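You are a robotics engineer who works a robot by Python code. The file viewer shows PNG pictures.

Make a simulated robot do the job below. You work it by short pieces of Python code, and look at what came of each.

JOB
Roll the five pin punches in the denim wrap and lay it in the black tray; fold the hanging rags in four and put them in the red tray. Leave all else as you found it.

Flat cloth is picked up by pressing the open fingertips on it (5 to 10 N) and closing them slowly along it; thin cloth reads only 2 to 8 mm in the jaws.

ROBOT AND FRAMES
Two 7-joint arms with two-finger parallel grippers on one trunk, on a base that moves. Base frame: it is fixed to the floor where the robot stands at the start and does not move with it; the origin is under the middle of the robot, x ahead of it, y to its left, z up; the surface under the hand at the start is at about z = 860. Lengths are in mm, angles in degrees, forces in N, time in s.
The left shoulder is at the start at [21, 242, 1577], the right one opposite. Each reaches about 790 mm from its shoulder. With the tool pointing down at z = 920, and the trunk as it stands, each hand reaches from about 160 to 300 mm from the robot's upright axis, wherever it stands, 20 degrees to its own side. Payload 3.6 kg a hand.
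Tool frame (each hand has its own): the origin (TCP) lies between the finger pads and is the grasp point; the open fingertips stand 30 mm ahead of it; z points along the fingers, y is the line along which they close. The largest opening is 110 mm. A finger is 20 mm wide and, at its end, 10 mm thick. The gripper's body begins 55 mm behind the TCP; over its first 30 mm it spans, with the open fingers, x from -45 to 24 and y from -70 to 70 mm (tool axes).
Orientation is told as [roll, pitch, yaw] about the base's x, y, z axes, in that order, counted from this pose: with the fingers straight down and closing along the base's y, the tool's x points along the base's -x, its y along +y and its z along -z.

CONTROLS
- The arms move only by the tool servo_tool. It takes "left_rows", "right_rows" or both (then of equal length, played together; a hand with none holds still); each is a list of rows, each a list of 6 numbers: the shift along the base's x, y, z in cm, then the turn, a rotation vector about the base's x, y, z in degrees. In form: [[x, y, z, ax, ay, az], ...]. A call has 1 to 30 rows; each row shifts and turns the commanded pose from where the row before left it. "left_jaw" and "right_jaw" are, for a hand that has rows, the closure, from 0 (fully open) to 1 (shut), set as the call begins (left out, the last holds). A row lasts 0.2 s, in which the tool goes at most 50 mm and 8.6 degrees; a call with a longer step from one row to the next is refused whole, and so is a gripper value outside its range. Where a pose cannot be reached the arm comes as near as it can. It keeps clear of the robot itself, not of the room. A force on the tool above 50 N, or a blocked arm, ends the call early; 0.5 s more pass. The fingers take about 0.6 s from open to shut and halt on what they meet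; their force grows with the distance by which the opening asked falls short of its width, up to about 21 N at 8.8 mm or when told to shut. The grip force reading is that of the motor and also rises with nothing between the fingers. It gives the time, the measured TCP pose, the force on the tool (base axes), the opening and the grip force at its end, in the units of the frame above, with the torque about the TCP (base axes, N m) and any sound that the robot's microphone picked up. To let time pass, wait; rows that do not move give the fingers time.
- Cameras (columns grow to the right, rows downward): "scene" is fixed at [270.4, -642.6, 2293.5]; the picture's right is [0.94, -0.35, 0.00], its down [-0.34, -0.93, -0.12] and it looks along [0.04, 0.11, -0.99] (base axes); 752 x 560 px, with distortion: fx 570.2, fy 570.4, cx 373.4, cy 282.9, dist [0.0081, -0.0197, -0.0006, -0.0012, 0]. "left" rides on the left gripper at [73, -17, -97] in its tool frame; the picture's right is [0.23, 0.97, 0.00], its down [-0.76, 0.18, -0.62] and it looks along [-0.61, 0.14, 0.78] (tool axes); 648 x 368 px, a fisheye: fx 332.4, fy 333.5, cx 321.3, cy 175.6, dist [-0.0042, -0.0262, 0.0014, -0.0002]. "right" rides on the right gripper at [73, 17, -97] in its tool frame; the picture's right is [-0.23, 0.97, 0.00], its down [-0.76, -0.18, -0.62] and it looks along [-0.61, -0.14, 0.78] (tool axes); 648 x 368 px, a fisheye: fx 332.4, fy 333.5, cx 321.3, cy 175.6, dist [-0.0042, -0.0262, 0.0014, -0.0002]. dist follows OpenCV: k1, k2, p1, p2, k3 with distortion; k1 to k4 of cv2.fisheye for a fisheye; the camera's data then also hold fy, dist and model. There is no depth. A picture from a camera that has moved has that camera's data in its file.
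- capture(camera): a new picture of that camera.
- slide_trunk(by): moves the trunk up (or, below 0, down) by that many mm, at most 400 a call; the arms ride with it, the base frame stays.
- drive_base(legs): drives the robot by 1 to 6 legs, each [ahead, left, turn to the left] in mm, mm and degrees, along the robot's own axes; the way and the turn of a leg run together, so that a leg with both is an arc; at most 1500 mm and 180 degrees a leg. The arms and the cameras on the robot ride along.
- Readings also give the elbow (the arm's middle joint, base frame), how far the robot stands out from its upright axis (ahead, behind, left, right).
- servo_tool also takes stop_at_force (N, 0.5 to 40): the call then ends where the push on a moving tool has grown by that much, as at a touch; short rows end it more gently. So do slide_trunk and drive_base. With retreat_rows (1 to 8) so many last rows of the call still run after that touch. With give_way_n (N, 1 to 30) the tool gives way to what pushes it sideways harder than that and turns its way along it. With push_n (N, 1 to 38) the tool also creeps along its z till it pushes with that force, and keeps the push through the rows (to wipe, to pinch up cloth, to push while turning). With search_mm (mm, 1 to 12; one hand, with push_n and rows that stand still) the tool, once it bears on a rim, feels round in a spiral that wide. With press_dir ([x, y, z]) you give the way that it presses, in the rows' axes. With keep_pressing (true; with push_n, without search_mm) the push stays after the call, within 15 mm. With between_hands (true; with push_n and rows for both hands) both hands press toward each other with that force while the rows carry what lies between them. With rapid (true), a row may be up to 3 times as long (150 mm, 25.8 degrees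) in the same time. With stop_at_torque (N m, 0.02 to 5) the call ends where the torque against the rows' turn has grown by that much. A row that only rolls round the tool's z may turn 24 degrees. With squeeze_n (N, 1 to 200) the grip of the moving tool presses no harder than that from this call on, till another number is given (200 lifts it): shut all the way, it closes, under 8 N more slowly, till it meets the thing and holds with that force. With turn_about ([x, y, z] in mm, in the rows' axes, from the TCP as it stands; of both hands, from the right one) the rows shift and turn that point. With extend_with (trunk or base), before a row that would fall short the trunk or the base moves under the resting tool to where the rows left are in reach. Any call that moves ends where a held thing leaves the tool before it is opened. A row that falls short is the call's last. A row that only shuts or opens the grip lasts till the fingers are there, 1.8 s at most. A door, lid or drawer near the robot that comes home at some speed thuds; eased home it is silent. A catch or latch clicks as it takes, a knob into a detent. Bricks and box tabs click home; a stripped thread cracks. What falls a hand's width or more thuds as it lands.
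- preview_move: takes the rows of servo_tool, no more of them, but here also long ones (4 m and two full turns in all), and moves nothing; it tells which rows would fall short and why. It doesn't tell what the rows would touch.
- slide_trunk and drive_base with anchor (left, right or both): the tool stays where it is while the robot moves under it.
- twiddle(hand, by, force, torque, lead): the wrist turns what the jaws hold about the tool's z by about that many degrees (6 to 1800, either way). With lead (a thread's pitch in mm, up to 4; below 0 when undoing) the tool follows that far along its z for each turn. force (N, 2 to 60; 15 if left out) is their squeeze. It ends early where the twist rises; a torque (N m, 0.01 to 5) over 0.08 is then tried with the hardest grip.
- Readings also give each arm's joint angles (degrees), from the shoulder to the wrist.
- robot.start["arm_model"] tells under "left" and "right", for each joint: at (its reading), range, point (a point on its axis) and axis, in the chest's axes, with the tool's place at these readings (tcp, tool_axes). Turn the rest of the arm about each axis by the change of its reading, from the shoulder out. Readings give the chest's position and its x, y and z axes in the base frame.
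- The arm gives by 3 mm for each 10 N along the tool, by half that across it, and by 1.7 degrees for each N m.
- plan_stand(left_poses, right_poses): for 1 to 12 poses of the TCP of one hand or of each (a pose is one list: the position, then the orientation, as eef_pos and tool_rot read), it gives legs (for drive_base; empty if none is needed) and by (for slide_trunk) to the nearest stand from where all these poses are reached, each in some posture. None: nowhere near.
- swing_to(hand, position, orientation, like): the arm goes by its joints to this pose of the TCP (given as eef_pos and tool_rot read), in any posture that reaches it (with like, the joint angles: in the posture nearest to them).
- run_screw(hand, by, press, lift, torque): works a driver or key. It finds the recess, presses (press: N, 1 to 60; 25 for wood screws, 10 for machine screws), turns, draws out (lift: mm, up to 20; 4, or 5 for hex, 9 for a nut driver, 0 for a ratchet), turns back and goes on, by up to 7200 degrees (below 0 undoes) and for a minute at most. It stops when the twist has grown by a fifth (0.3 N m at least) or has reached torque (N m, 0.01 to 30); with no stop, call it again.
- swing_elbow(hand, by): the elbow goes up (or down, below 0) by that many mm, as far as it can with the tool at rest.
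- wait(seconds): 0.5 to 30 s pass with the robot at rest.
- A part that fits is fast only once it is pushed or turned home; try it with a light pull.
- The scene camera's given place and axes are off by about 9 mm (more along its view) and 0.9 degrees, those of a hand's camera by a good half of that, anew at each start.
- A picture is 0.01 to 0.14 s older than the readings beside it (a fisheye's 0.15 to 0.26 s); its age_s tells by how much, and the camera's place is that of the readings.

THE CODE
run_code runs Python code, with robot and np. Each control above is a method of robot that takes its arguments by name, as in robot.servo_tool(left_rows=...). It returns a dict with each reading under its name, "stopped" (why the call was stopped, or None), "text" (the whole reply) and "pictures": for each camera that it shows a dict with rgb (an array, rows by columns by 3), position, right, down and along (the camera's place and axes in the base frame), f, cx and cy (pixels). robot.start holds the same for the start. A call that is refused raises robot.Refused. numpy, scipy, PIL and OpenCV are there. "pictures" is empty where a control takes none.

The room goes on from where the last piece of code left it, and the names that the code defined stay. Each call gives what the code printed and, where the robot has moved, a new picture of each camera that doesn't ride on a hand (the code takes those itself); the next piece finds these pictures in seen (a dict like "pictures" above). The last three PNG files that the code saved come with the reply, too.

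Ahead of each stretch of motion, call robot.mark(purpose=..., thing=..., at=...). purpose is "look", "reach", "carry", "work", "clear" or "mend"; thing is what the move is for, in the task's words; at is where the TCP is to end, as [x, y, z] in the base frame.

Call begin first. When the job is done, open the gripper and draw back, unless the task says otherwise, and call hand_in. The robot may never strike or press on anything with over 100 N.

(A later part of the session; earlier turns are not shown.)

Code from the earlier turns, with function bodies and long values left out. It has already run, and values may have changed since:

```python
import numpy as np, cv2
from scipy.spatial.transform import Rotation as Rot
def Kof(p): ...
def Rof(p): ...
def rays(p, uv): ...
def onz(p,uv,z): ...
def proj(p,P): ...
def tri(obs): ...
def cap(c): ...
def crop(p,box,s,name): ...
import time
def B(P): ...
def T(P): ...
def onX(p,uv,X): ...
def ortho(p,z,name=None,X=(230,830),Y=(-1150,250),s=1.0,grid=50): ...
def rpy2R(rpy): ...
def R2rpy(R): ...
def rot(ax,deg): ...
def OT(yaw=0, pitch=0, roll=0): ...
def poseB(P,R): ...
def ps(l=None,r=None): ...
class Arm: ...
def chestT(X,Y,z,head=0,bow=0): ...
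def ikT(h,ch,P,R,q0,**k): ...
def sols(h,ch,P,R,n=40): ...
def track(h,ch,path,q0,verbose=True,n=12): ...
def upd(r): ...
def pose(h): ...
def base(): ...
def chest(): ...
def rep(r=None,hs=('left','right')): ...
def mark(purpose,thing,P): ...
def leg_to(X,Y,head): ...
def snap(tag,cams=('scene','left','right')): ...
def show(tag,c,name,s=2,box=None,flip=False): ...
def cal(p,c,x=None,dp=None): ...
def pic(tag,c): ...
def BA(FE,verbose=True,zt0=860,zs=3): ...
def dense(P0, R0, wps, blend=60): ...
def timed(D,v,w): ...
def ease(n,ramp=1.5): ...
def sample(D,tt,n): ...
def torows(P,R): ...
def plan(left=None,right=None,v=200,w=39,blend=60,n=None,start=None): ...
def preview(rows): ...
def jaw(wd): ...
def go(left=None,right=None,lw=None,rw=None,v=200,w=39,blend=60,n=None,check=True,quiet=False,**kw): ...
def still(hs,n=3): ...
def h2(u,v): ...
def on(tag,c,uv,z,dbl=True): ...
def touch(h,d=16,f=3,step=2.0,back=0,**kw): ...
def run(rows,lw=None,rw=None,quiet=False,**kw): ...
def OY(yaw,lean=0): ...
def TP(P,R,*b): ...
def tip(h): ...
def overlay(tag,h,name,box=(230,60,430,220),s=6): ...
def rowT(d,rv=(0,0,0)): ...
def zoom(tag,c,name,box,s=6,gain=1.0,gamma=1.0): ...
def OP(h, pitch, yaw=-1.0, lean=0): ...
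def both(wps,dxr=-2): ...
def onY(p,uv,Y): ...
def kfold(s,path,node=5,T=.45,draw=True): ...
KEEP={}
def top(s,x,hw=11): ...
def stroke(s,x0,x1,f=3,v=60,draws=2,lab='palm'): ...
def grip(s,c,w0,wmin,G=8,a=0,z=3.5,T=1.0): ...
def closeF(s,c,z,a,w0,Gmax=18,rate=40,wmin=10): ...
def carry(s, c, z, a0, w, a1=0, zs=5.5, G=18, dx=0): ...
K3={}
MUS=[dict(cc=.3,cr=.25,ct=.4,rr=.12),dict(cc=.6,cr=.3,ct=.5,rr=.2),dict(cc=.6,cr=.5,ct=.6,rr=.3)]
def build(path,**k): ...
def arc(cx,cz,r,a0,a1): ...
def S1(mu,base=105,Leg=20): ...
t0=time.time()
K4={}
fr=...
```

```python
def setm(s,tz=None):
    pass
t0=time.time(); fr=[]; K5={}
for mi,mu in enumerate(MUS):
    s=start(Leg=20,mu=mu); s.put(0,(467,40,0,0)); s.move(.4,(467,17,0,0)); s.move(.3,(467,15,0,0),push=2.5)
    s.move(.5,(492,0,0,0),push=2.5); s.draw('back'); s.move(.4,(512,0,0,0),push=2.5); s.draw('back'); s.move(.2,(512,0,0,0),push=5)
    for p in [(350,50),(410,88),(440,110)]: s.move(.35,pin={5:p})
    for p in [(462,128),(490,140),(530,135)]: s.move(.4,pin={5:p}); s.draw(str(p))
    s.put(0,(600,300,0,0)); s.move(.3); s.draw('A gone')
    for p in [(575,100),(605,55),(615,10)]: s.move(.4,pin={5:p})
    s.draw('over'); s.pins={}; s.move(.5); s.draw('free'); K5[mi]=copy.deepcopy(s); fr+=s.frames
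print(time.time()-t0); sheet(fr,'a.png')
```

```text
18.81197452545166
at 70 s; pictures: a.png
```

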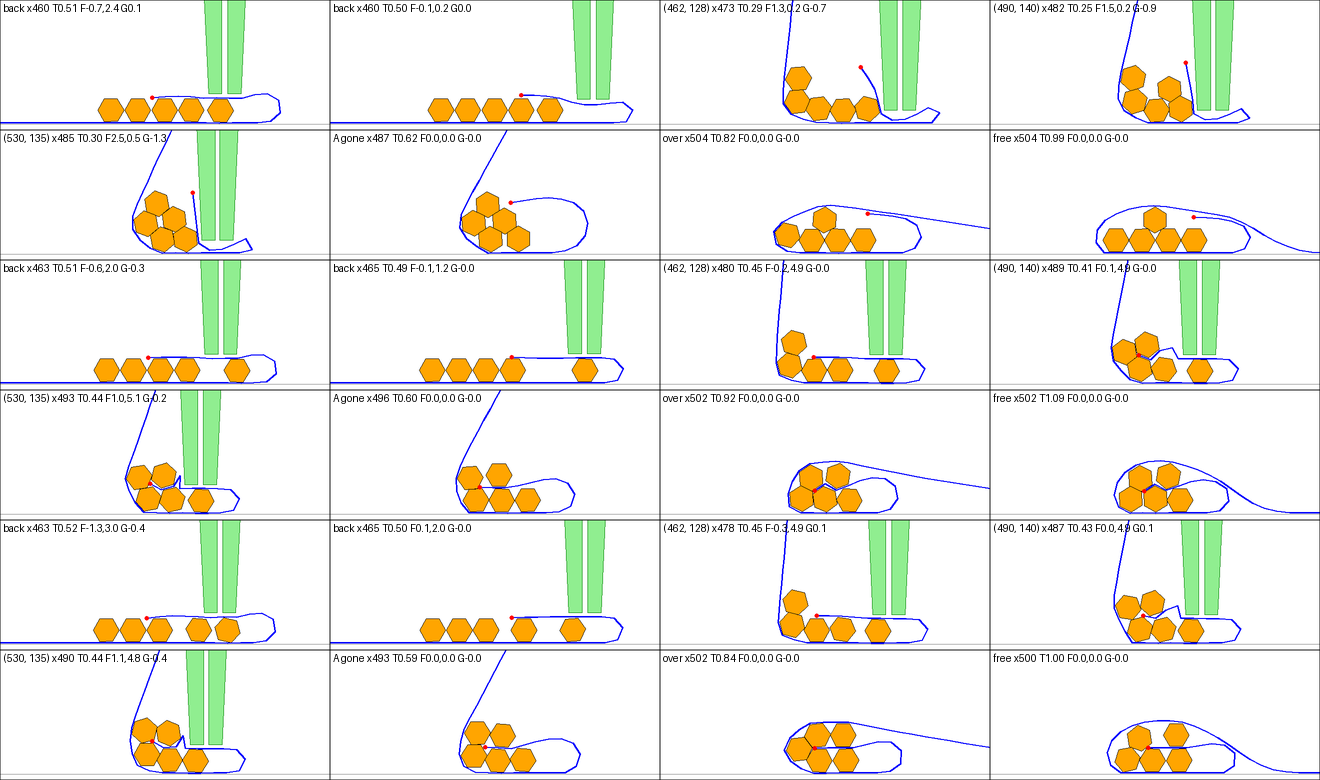

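```python
mark('reach','denim wrap',pose('right')[0])
r=upd(robot.drive_base(legs=[leg_to(70,-580,0)],anchor='both')); rep(r); print([l for l in r['text'].split('\n') if 'reach' in l or 'short' in l or 'stop' in l])
snap(21); zoom(21,'scene','c.png',(290,310,450,440),6,1.2,0.8)
```

```text
left: P[ 416.8 -509.9  933.7] z[0.25, -0.01, -0.97] y[0.97, -0.02, 0.25] w=24.1 gf=0.1 F[ 0.2 -0.5 -0.5] q[33, 11, -67, 110, 68, -135, 39] el[324, -231, 1049]
right: P[ 415.  -659.   933.9] z[0.26, -0.01, -0.97] y[-0.97, 0.02, -0.26] w=24.1 gf=0.0 F[ 0.1  0.4 -0.1] q[2, -3, -19, 120, 126, 132, 50] el[104, -697, 1003]
t 72.6 base [  81.4 -470.8   -9. ] chest [ 100.7 -475.5 1315.3]
['cut short: leg 1']
at 73 s; pictures: scene, c.png
```

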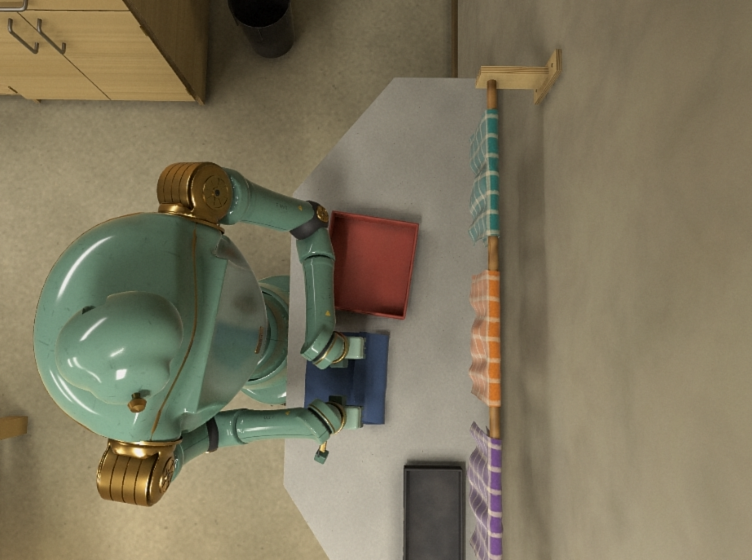

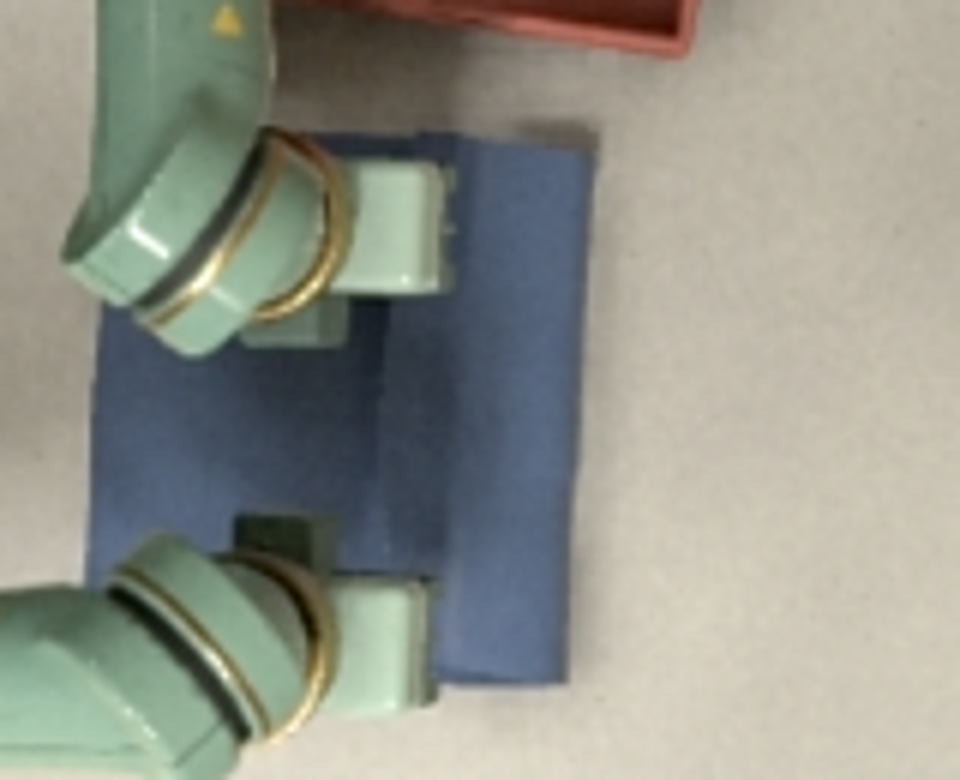

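```python
print(r['text'][-700:])
def test(l,rr,label=''):
    rows={}
    for h,w in (('left',l),('right',rr)):
        cur=pose(h); out=[]
        for P,R in w:
            out.append(rowT(P-cur[0],np.degrees(Rot.from_matrix(R@cur[1].T).as_rotvec()))); cur=(P,R)
        rows[h]=out
    print(label,preview(rows))
for la,lb,ya,yb in ((-40,-12,-590,-556),(-35,-20,-590,-558),(-42,-22,-595,-555)):
    RA=OY(89,la); RB=OY(-91,lb)
    test([TP([440,-510,905],RB),TP([425,yb,875],RB),TP([425,yb,863],RB),TP([500,yb,863],RB),TP([540,yb,878],RB)],
         [TP([451,-640,905],RA),TP([451,ya,880],RA),TP([488,ya,880],RA),TP([560,ya,880],RA),TP([564,ya,880],RA)],str((la,lb)))
```

```text
4.1
left_finger_force: 0.1
left_joint angles: [32.7, 11.3, -67.0, 109.6, 68.2, -134.8, 38.8]
left_elbow: [219.2, -332.1, 1049.0]
right_eef_pos: [151.3, -764.0, 933.9]
right_tool_rot: [-14.9, 0.2, 68.0]
right_force: [0.2, 0.3, -0.1]
right_torque: [-0.05, 0.0, 0.0]
right_gripper_width: 24.1
right_finger_force: 0.0
right_joint angles: [1.5, -2.7, -18.9, 120.1, 125.5, 132.1, 49.7]
right_elbow: [-152.9, -688.0, 1003.1]
trunk travel left (down, up): [-429.0, 334.0]
robot x, y, heading: [-92.7, -468.7, -30.0]
stands out: [400.0, 320.0, 340.0, 300.0]
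chest position: [-76.4, -480.0, 1315.3]
chest axes: [[0.8646, -0.4991, -0.0572], [0.4999, 0.8661, -0.0005], [0.0498, -0.0282, 0.9984]]
cut short: leg 1
(-40, -12) right hand would fall short: row 2 (row 2: the arm would meet the robot's body; short by 27.0 mm and 0.0 degrees; another posture of the arm reaches the last pose; with extend_with the robot looks for a place from which the rows are in reach)
(-35, -20) every row is in reach
(-42, -22) right hand would fall short: row 2, 3 (row 2: the arm would meet the robot's body; short by 17.0 mm and 0.0 degrees; another posture of the arm reaches the last pose; with extend_with the robot looks for a place from which the rows are in reach)
at 73 s; pictures: scene
```

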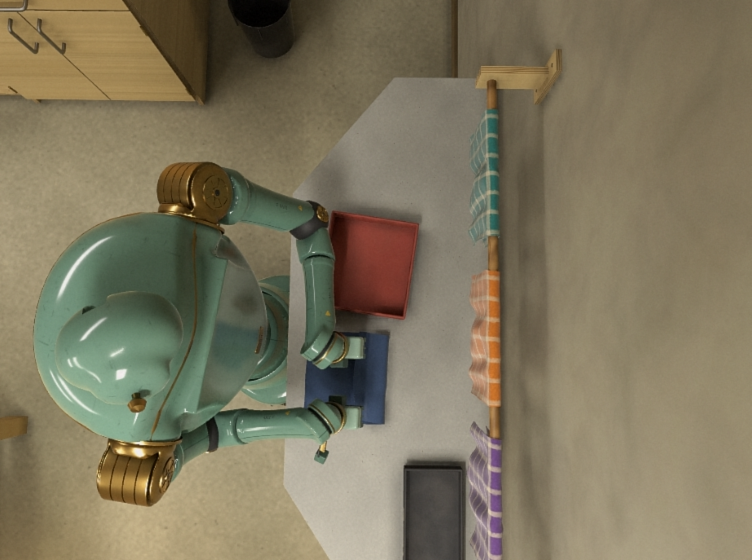

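```python
RA=OY(89,-35); RB=OY(-91,-20)
mark('work','denim wrap',TP([488,-590,879],RA)[0])
rows=plan(left=[TP([424,-520,903],RB)],right=[TP([451,-592,905],RA,20),TP([451,-590,881.5],RA)],v=120)
t=preview(rows); print(t)
if 'every' in t:
    run(rows,lw=44,rw=0)
    r=run(still(('right',),2),push_n=3,press_dir=[0,0,-1]); print(tip('right'))
    snap(22,('left','right'))
    r=run({'right':[rowT([37/6,0,0])]*6},push_n=3,press_dir=[0,0,-1]); print(tip('right'))
    snap(23); zoom(23,'left','a.png',(0,0,648,368),2,1.2,0.8); zoom(23,'right','b.png',(0,0,648,368),2,1.2,0.8); zoom(23,'scene','c.png',(290,310,450,440),6,1.2,0.8)
```

```text
every row is in reach
left: P[ 424.  -509.5  932.1] z[-0.0, -0.34, -0.94] y[1.0, -0.02, 0.0] w=44.2 gf=0.1 F[-0.3  0.1  0.3] q[29, 20, -56, 110, 74, -107, 14] el[317, -183, 1051]
right: P[ 450.  -607.   906.1] z[0.01, 0.58, -0.82] y[-1.0, 0.02, 0.0] w=0.0 gf=16.8 F[ 0.1 -0.2  0.1] q[12, -6, -4, 96, 162, 133, 47] el[163, -694, 1013]
t 74.4 base [  81.4 -470.8   -9. ] chest [ 100.4 -475.9 1315.6]
right: P[ 450.4 -607.4  904.8] z[0.01, 0.58, -0.82] y[-1.0, 0.02, 0.0] w=0.0 gf=15.9 F[ 0.  -0.3  0. ] q[12, -7, -4, 96, 162, 132, 46] el[164, -692, 1013]
t 75.0 base [  81.5 -470.8   -9. ] chest [ 100.4 -476.1 1315.8]
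[ 450.7 -590.1  880.3]
right: P[ 487.7 -607.3  903. ] z[0.01, 0.58, -0.82] y[-1.0, 0.02, 0.0] w=0.0 gf=16.4 F[-1.1 -0.4  4.1] q[19, -9, -2, 86, 162, 130, 46] el[200, -688, 1026]
t 76.6 base [  81.4 -470.8   -9. ] chest [ 100.1 -476.  1315.8]
[ 488.  -589.9  878.5]
at 77 s; pictures: scene, a.png, b.png, c.png
```

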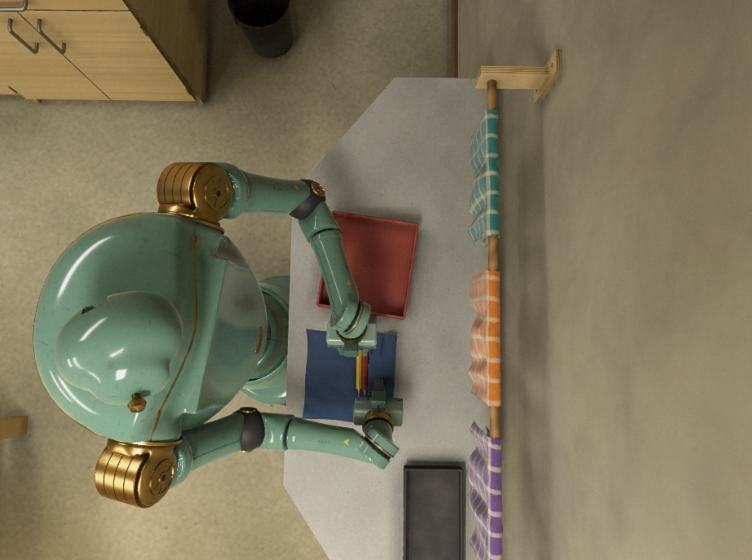

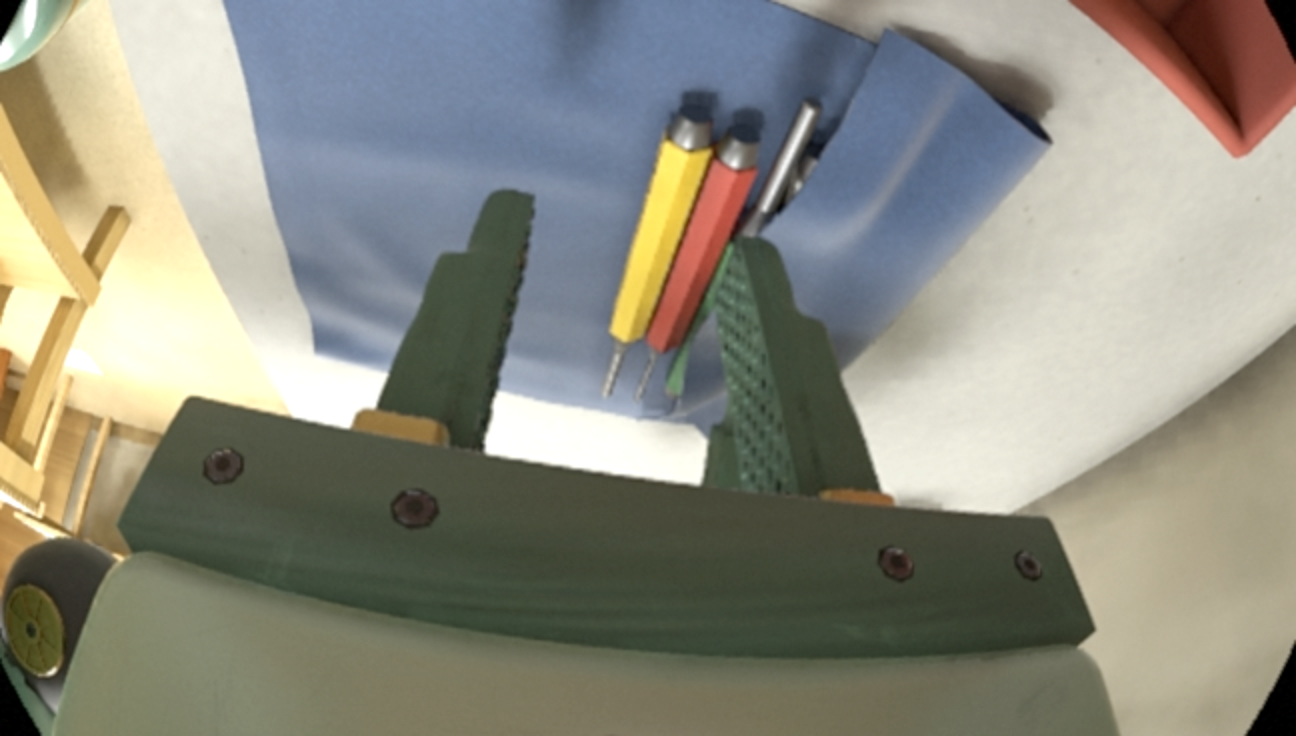

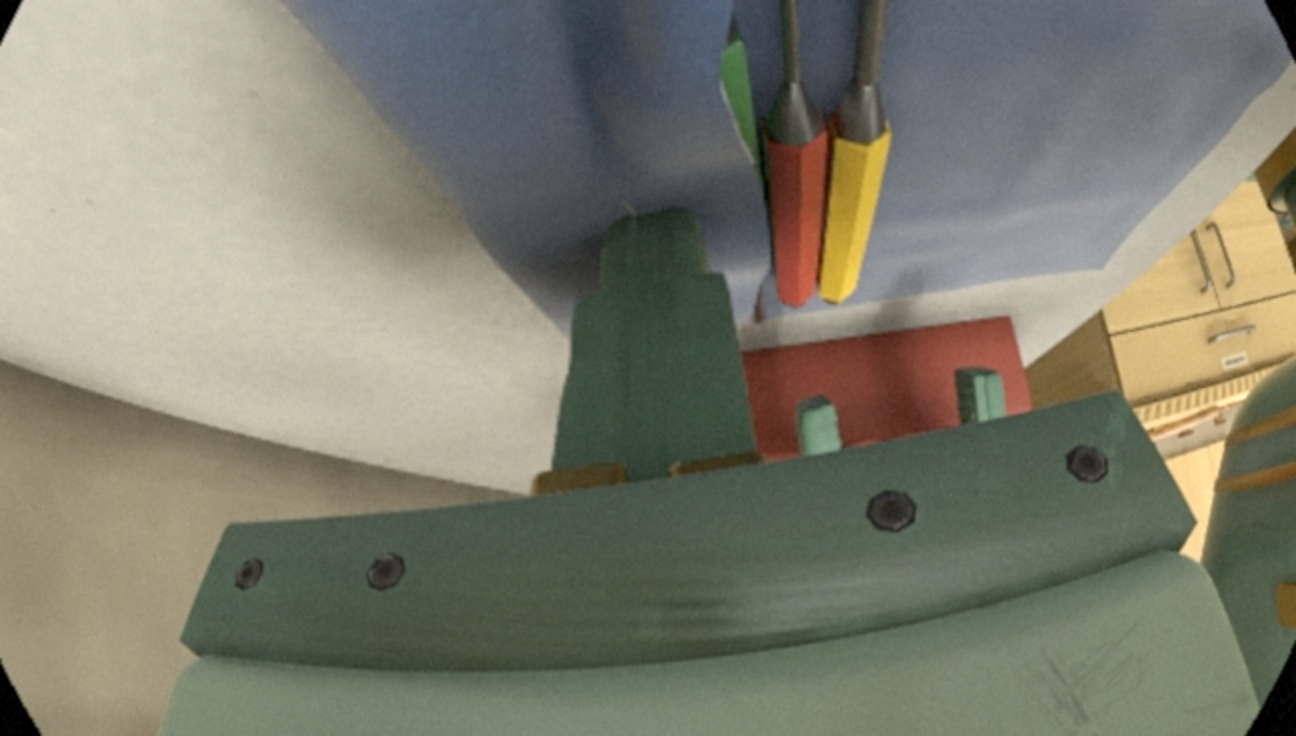

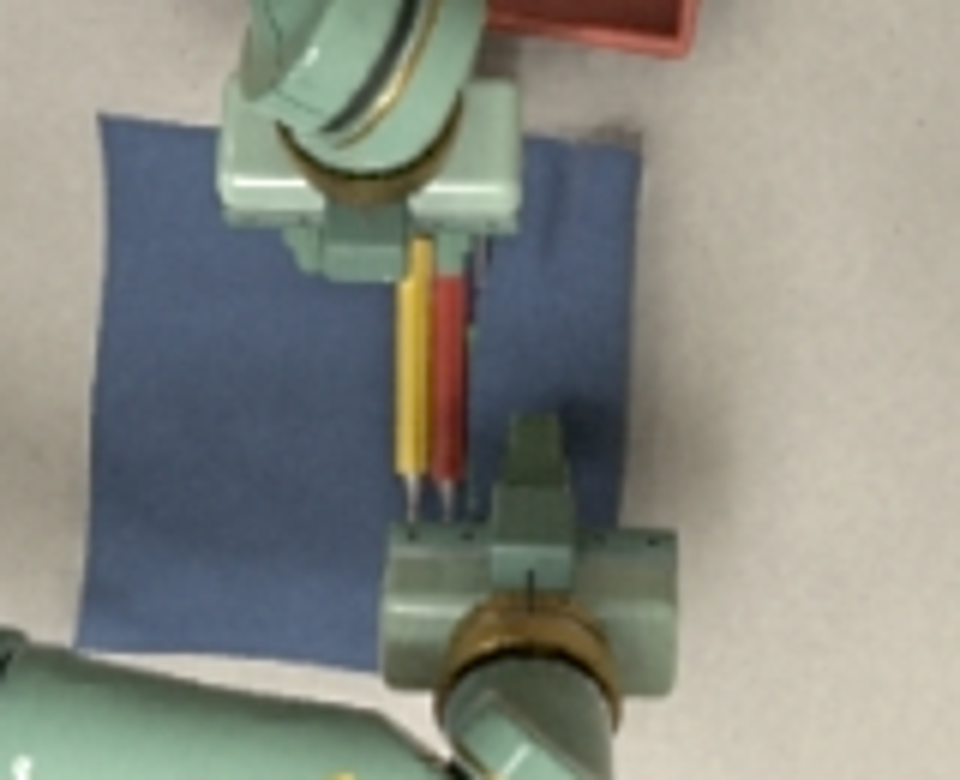

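```python
print('L yellow',on(23,'left',[(689,146),(627,338)],866.5),'red',on(23,'left',[(734,168),(663,346)],866.5),'green tip',on(23,'left',[(811,105)],866.5))
print('R yellow',on(23,'right',[(860,130),(838,292)],866.5),'red',on(23,'right',[(795,133),(795,298)],866.5),'edge',on(23,'right',[(723,88),(756,165),(772,250)],873))
print('scene',T(onz(pic(23,'scene'),[(290+x/6-0.5,310+y/6-0.5) for x,y in [(412,400),(448,400),(472,400),(632,400),(641,150),(490,240)]],868)))
print(tip('left'),tip('right'))
```

```text
L yellow [[ 438.4 -522.7  866.5]
 [ 439.1 -620.6  866.5]] red [[ 452.2 -527.   866.5]
 [ 453.4 -622.   866.5]] green tip [[ 464.5 -500.2  866.5]]
R yellow [[ 441.3 -607.2  866.5]
 [ 439.5 -509.6  866.5]] red [[ 455.2 -610.   866.5]
 [ 454.6 -511.5  866.5]] edge [[ 468.5 -637.1  873. ]
 [ 464.5 -611.2  873. ]
 [ 462.5 -569.3  873. ]]
scene [[ 434.9 -579.2  868. ]
 [ 449.7 -579.   868. ]
 [ 459.6 -578.9  868. ]
 [ 525.4 -578.   868. ]
 [ 528.2 -475.6  868. ]
 [ 466.1 -513.4  868. ]]
[ 424.4 -519.7  903.2] [ 488.  -589.9  878.5]
at 77 s; pictures: none, as the robot has not moved
```

```python
mark('work','pin punches',TP([407,-575,875],RB)[0])
go(left=[TP([422,-575,895],RB,15),TP([422,-575,876],RB)],v=100)
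r=run(still(('left',),3),push_n=3.5,press_dir=[0,0,-1]); print(tip('left'))
snap(24,('left','right'))
zoom(24,'left','a.png',(0,0,648,368),2,1.2,0.8); zoom(24,'right','b.png',(200,0,600,250),3,1.2,0.8)
```

```text
left: P[ 421.9 -565.2  903.6] z[-0.0, -0.34, -0.94] y[1.0, -0.02, 0.0] w=44.2 gf=0.0 F[-0.1  0.3  0.5] q[30, 10, -59, 98, 67, -101, 12] el[316, -234, 1045]
t 78.0 base [  81.5 -470.8   -9. ] chest [  99.9 -476.  1315.8]
left: P[ 421.6 -565.   902.2] z[-0.0, -0.34, -0.94] y[1.0, -0.02, 0.0] w=44.2 gf=0.0 F[-0.   0.9  3.4] q[30, 10, -59, 98, 66, -100, 11] el[316, -233, 1044]
t 78.9 base [  81.5 -470.8   -9. ] chest [  99.8 -475.9 1315.9]
[ 421.6 -575.3  874. ]
at 79 s; pictures: scene, a.png, b.png
```

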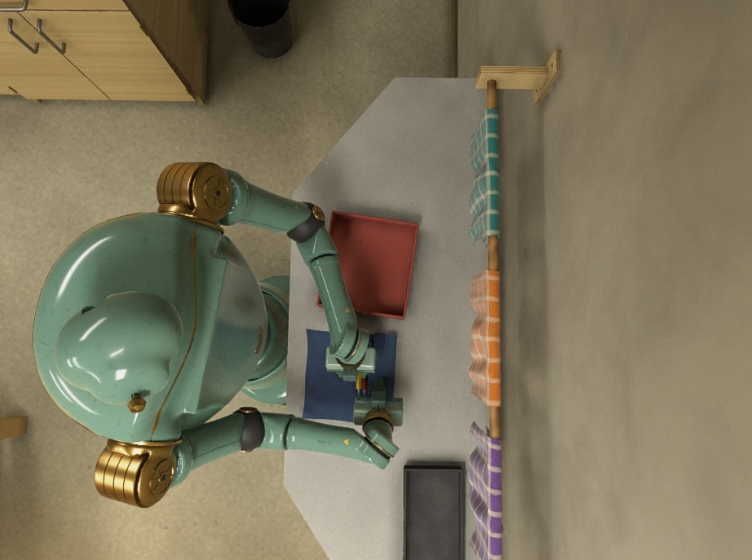

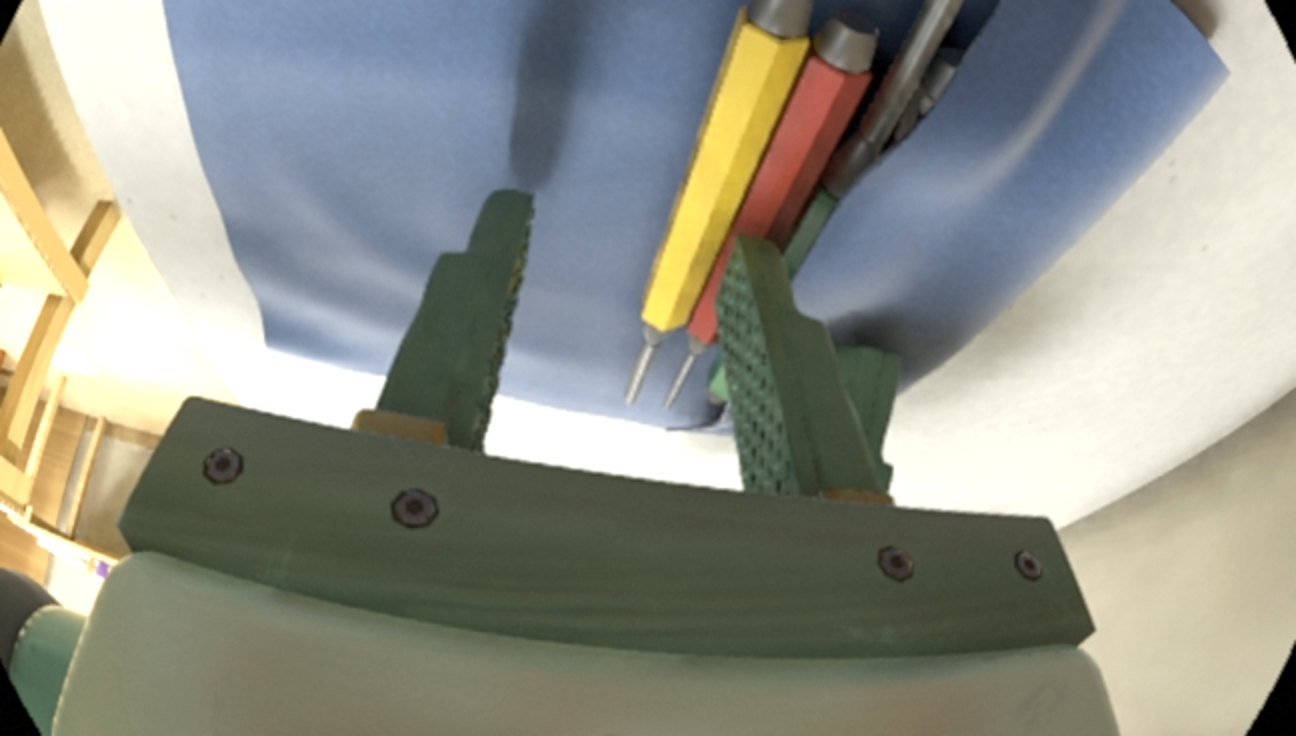

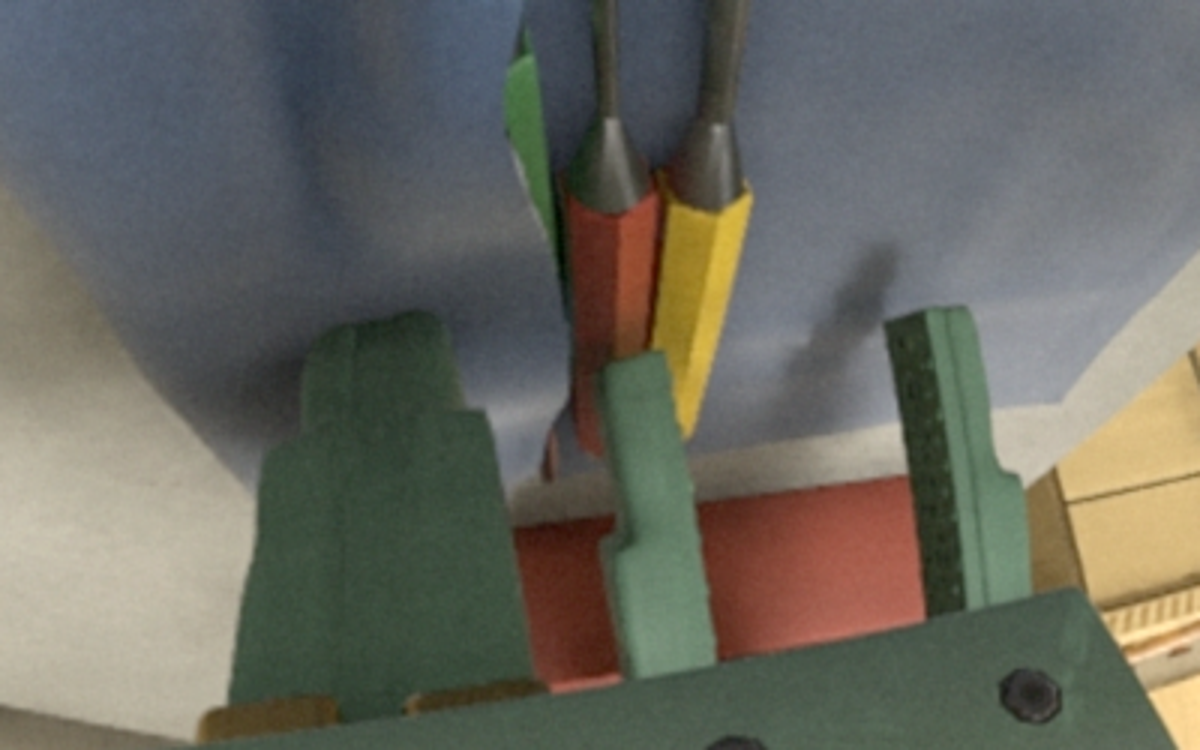

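```python
r=run({'left':[rowT([-4,0,0])]*4},push_n=3.5,press_dir=[0,0,-1]); print(tip('left'))
snap(25,('left','right'))
zoom(25,'left','a.png',(0,0,648,368),2,1.2,0.8); zoom(25,'right','b.png',(200,0,600,250),3,1.2,0.8)
```

```text
left: P[ 406.9 -565.5  902.4] z[-0.0, -0.34, -0.94] y[1.0, -0.02, 0.0] w=44.6 gf=0.7 F[1.  0.6 3.2] q[29, 11, -60, 100, 66, -101, 13] el[309, -231, 1041]
t 80.2 base [  81.5 -470.8   -9. ] chest [ 100.  -476.1 1315.8]
[ 406.7 -575.7  874.2]
at 80 s; pictures: scene, a.png, b.png
```

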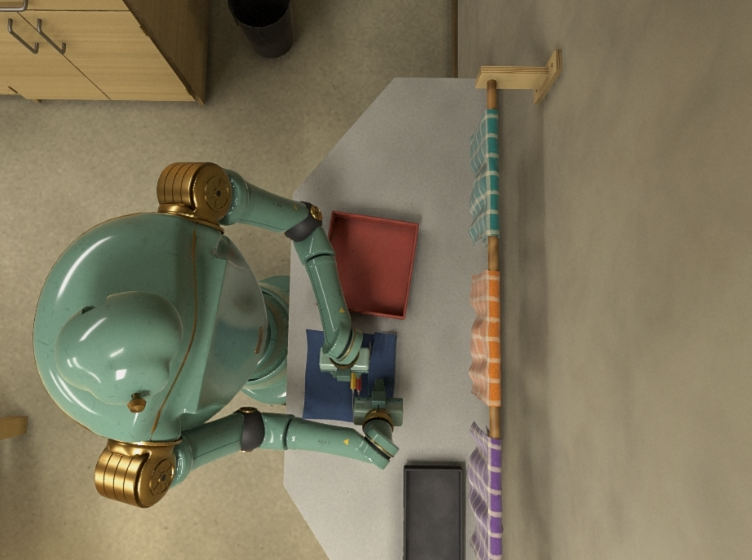

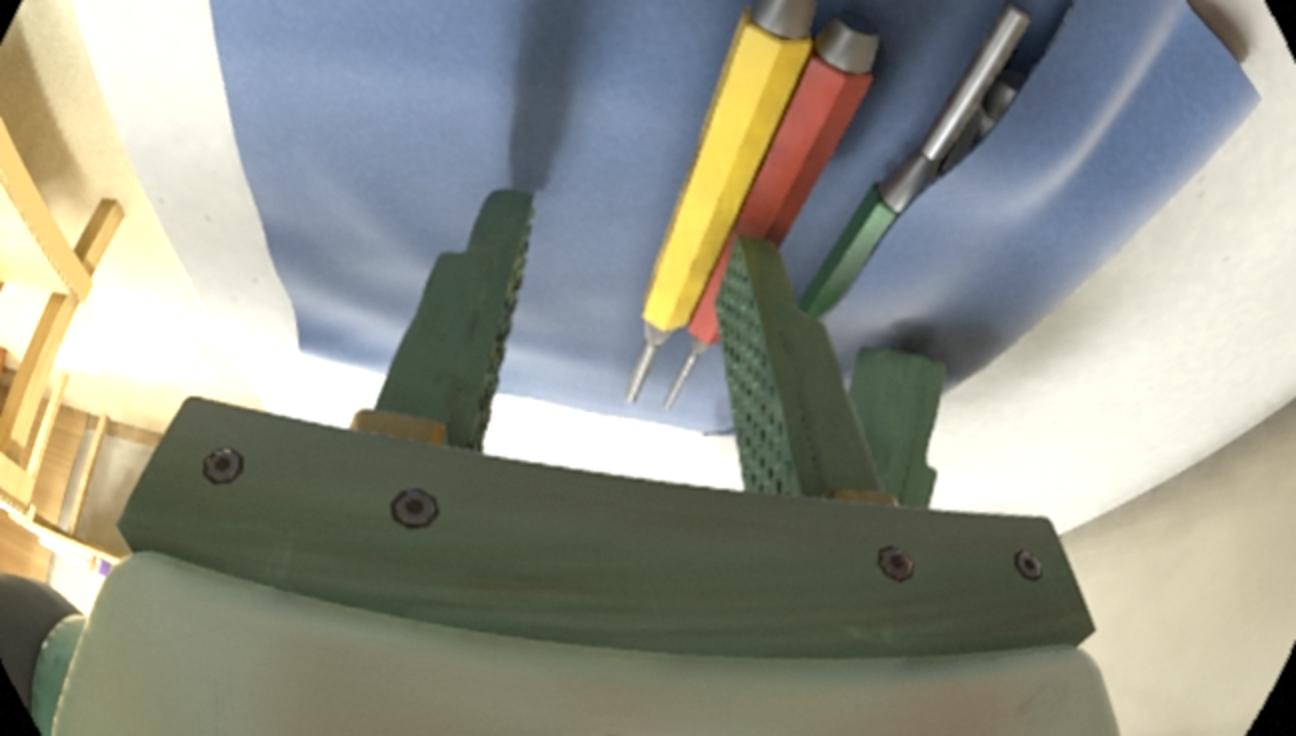

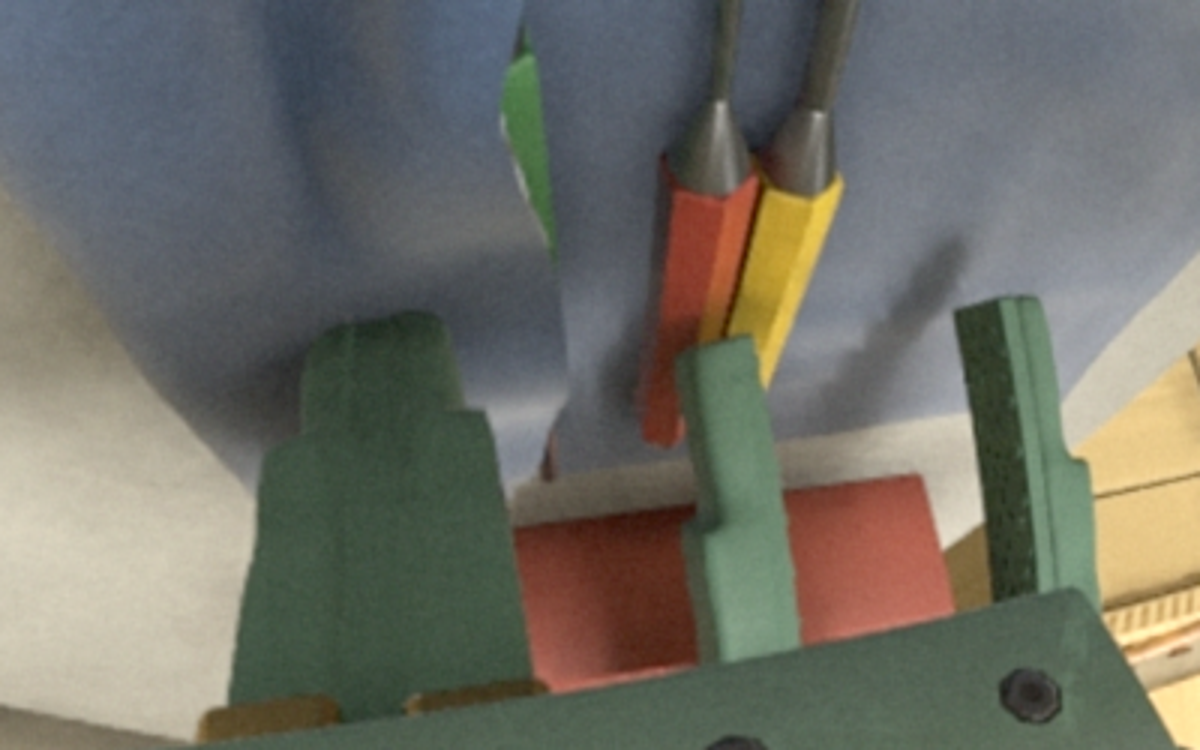

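```python
mark('reach','pin punches',TP([428,-562,863],RB)[0])
go(left=[TP([408,-574,880],RB,4),TP([428,-562,880],RB,6),TP([428,-562,862.9],RB)],lw=34,v=60)
snap(26,('left','right'))
r=run(still(('left',),3),lw=0,squeeze_n=14)
snap(27,('left','right'))
zoom(26,'right','c.png',(200,0,600,250),3,1.2,0.8); zoom(27,'left','a.png',(0,0,648,368),2,1.2,0.8); zoom(27,'right','b.png',(200,0,600,250),3,1.2,0.8)
```

```text
left: P[ 427.  -551.5  891. ] z[-0.01, -0.34, -0.94] y[1.0, -0.02, 0.0] w=33.7 gf=0.1 F[0.1 0.3 4. ] q[30, 12, -59, 97, 66, -98, 8] el[314, -222, 1044]
t 81.5 base [  81.5 -470.8   -9. ] chest [  99.8 -475.9 1315.9]
left: P[ 427.1 -551.6  890.9] z[-0.01, -0.35, -0.94] y[1.0, -0.02, -0.0] w=26.1 gf=12.4 F[-0.3  0.4  4.7] q[30, 12, -59, 97, 67, -98, 8] el[314, -222, 1044]
t 82.5 base [  81.4 -470.8   -9. ] chest [  99.8 -475.9 1315.8]
at 83 s; pictures: scene, c.png, a.png, b.png
```

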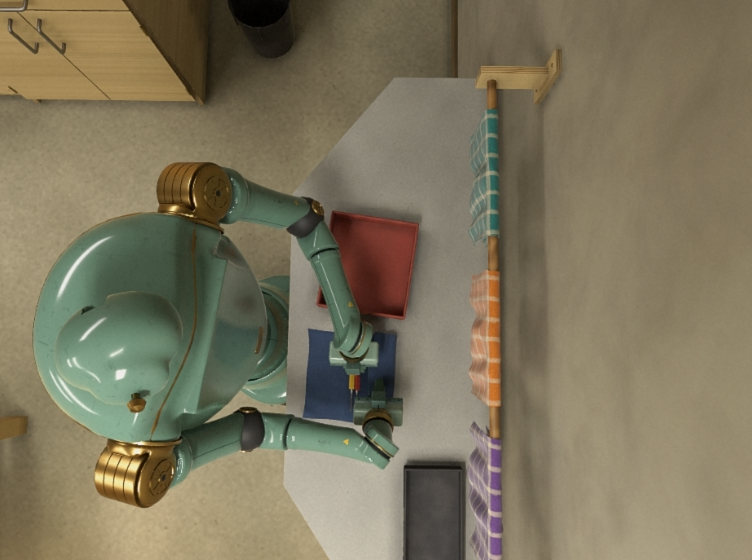

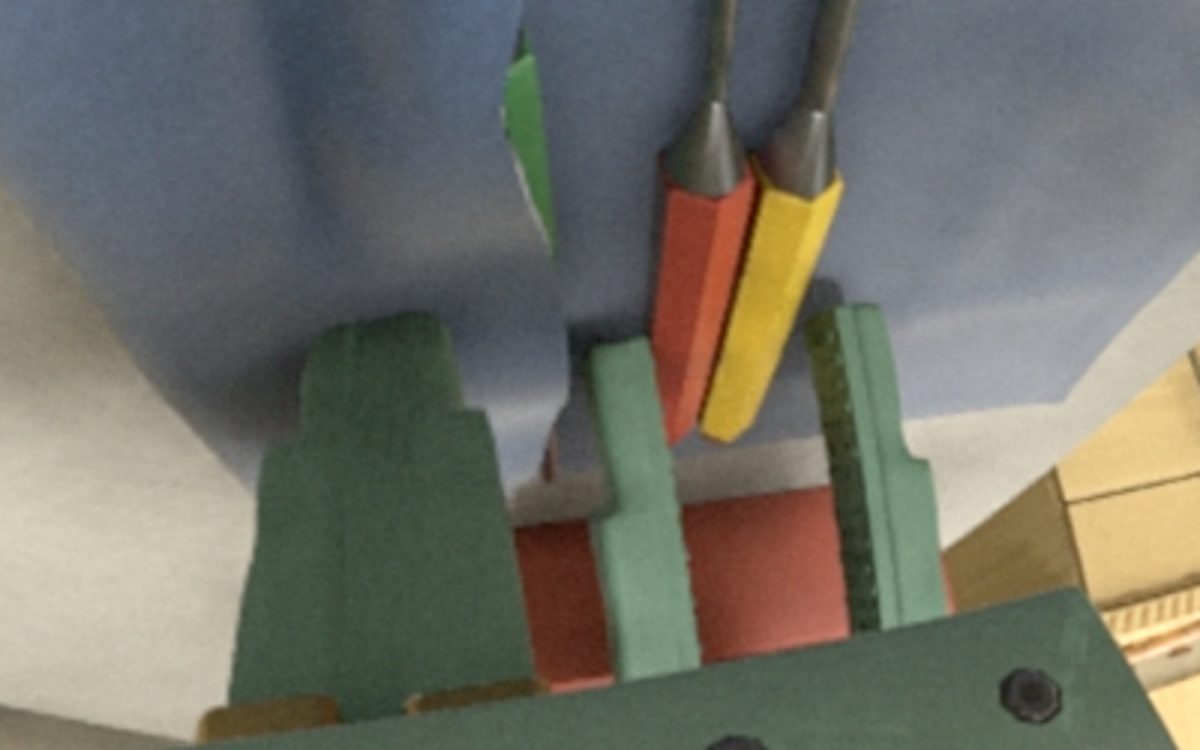

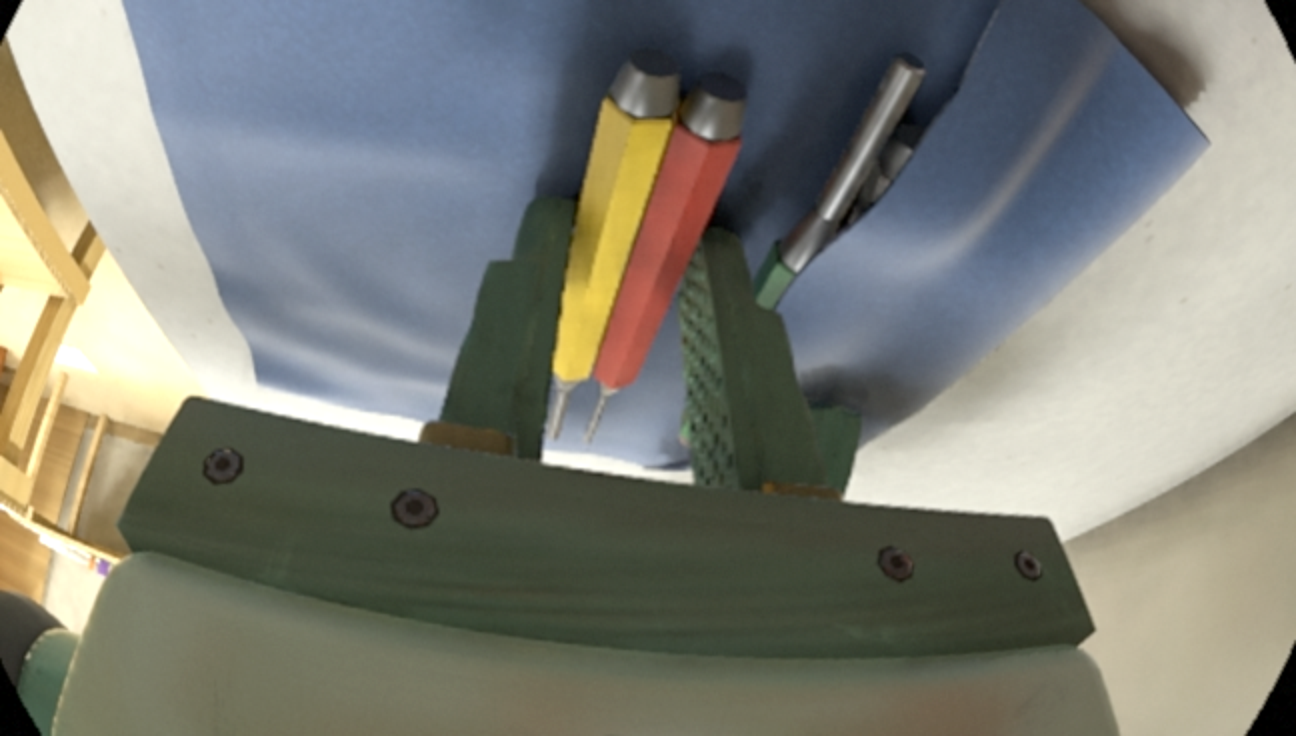

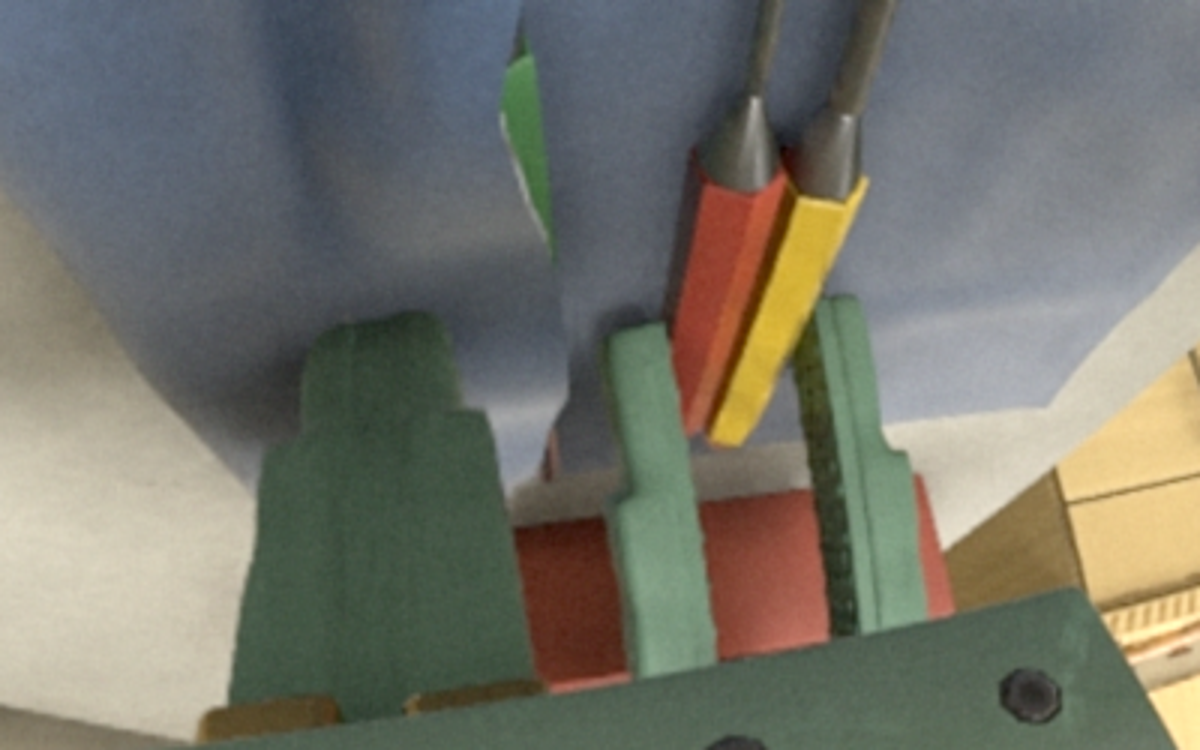

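```python
rep(None,('right',))
mark('work','pin punches',TP([493,-562,866],RB)[0])
rl=[rowT([0,0,2.8])]+[rowT([4,0,0])]+[rowT([7,0,0])]*5
rr=[rowT([0,0,0.3])]+[rowT([2,0,0])]+[rowT([7.4,0,0])]*5
rows={'left':rl,'right':rr}; t=preview(rows); print(t)
if 'every' in t:
    r=run(rows); print(tip('left'),tip('right'))
    snap(28); zoom(28,'left','a.png',(0,0,648,368),2,1.2,0.8); zoom(28,'right','b.png',(0,0,648,368),2,1.2,0.8); zoom(28,'scene','c.png',(290,310,450,440),6,1.2,0.8)
```

```text
right: P[ 487.5 -607.2  903. ] z[0.01, 0.58, -0.82] y[-1.0, 0.02, -0.0] w=0.0 gf=16.3 F[-0.8 -0.4  3.8] q[19, -9, -2, 86, 162, 130, 46] el[200, -688, 1026]
t 82.5 base [  81.4 -470.8   -9. ] chest [  99.8 -475.9 1315.8]
every row is in reach
left: P[ 466.  -551.5  892.3] z[-0.01, -0.35, -0.94] y[1.0, -0.02, -0.0] w=25.1 gf=12.8 F[-0.6  0.5  1.1] q[34, 11, -57, 90, 69, -96, 3] el[332, -231, 1055]
right: P[ 527.2 -607.9  902.7] z[0.01, 0.58, -0.82] y[-1.0, 0.01, -0.0] w=0.0 gf=16.4 F[-0.3 -0.1  3.3] q[27, -12, 3, 75, 159, 126, 43] el[239, -679, 1047]
t 85.0 base [  81.5 -470.8   -9. ] chest [  99.9 -476.  1316.3]
[ 465.8 -561.9  864.1] [ 527.4 -590.5  878.2]
at 85 s; pictures: scene, a.png, b.png, c.png
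```

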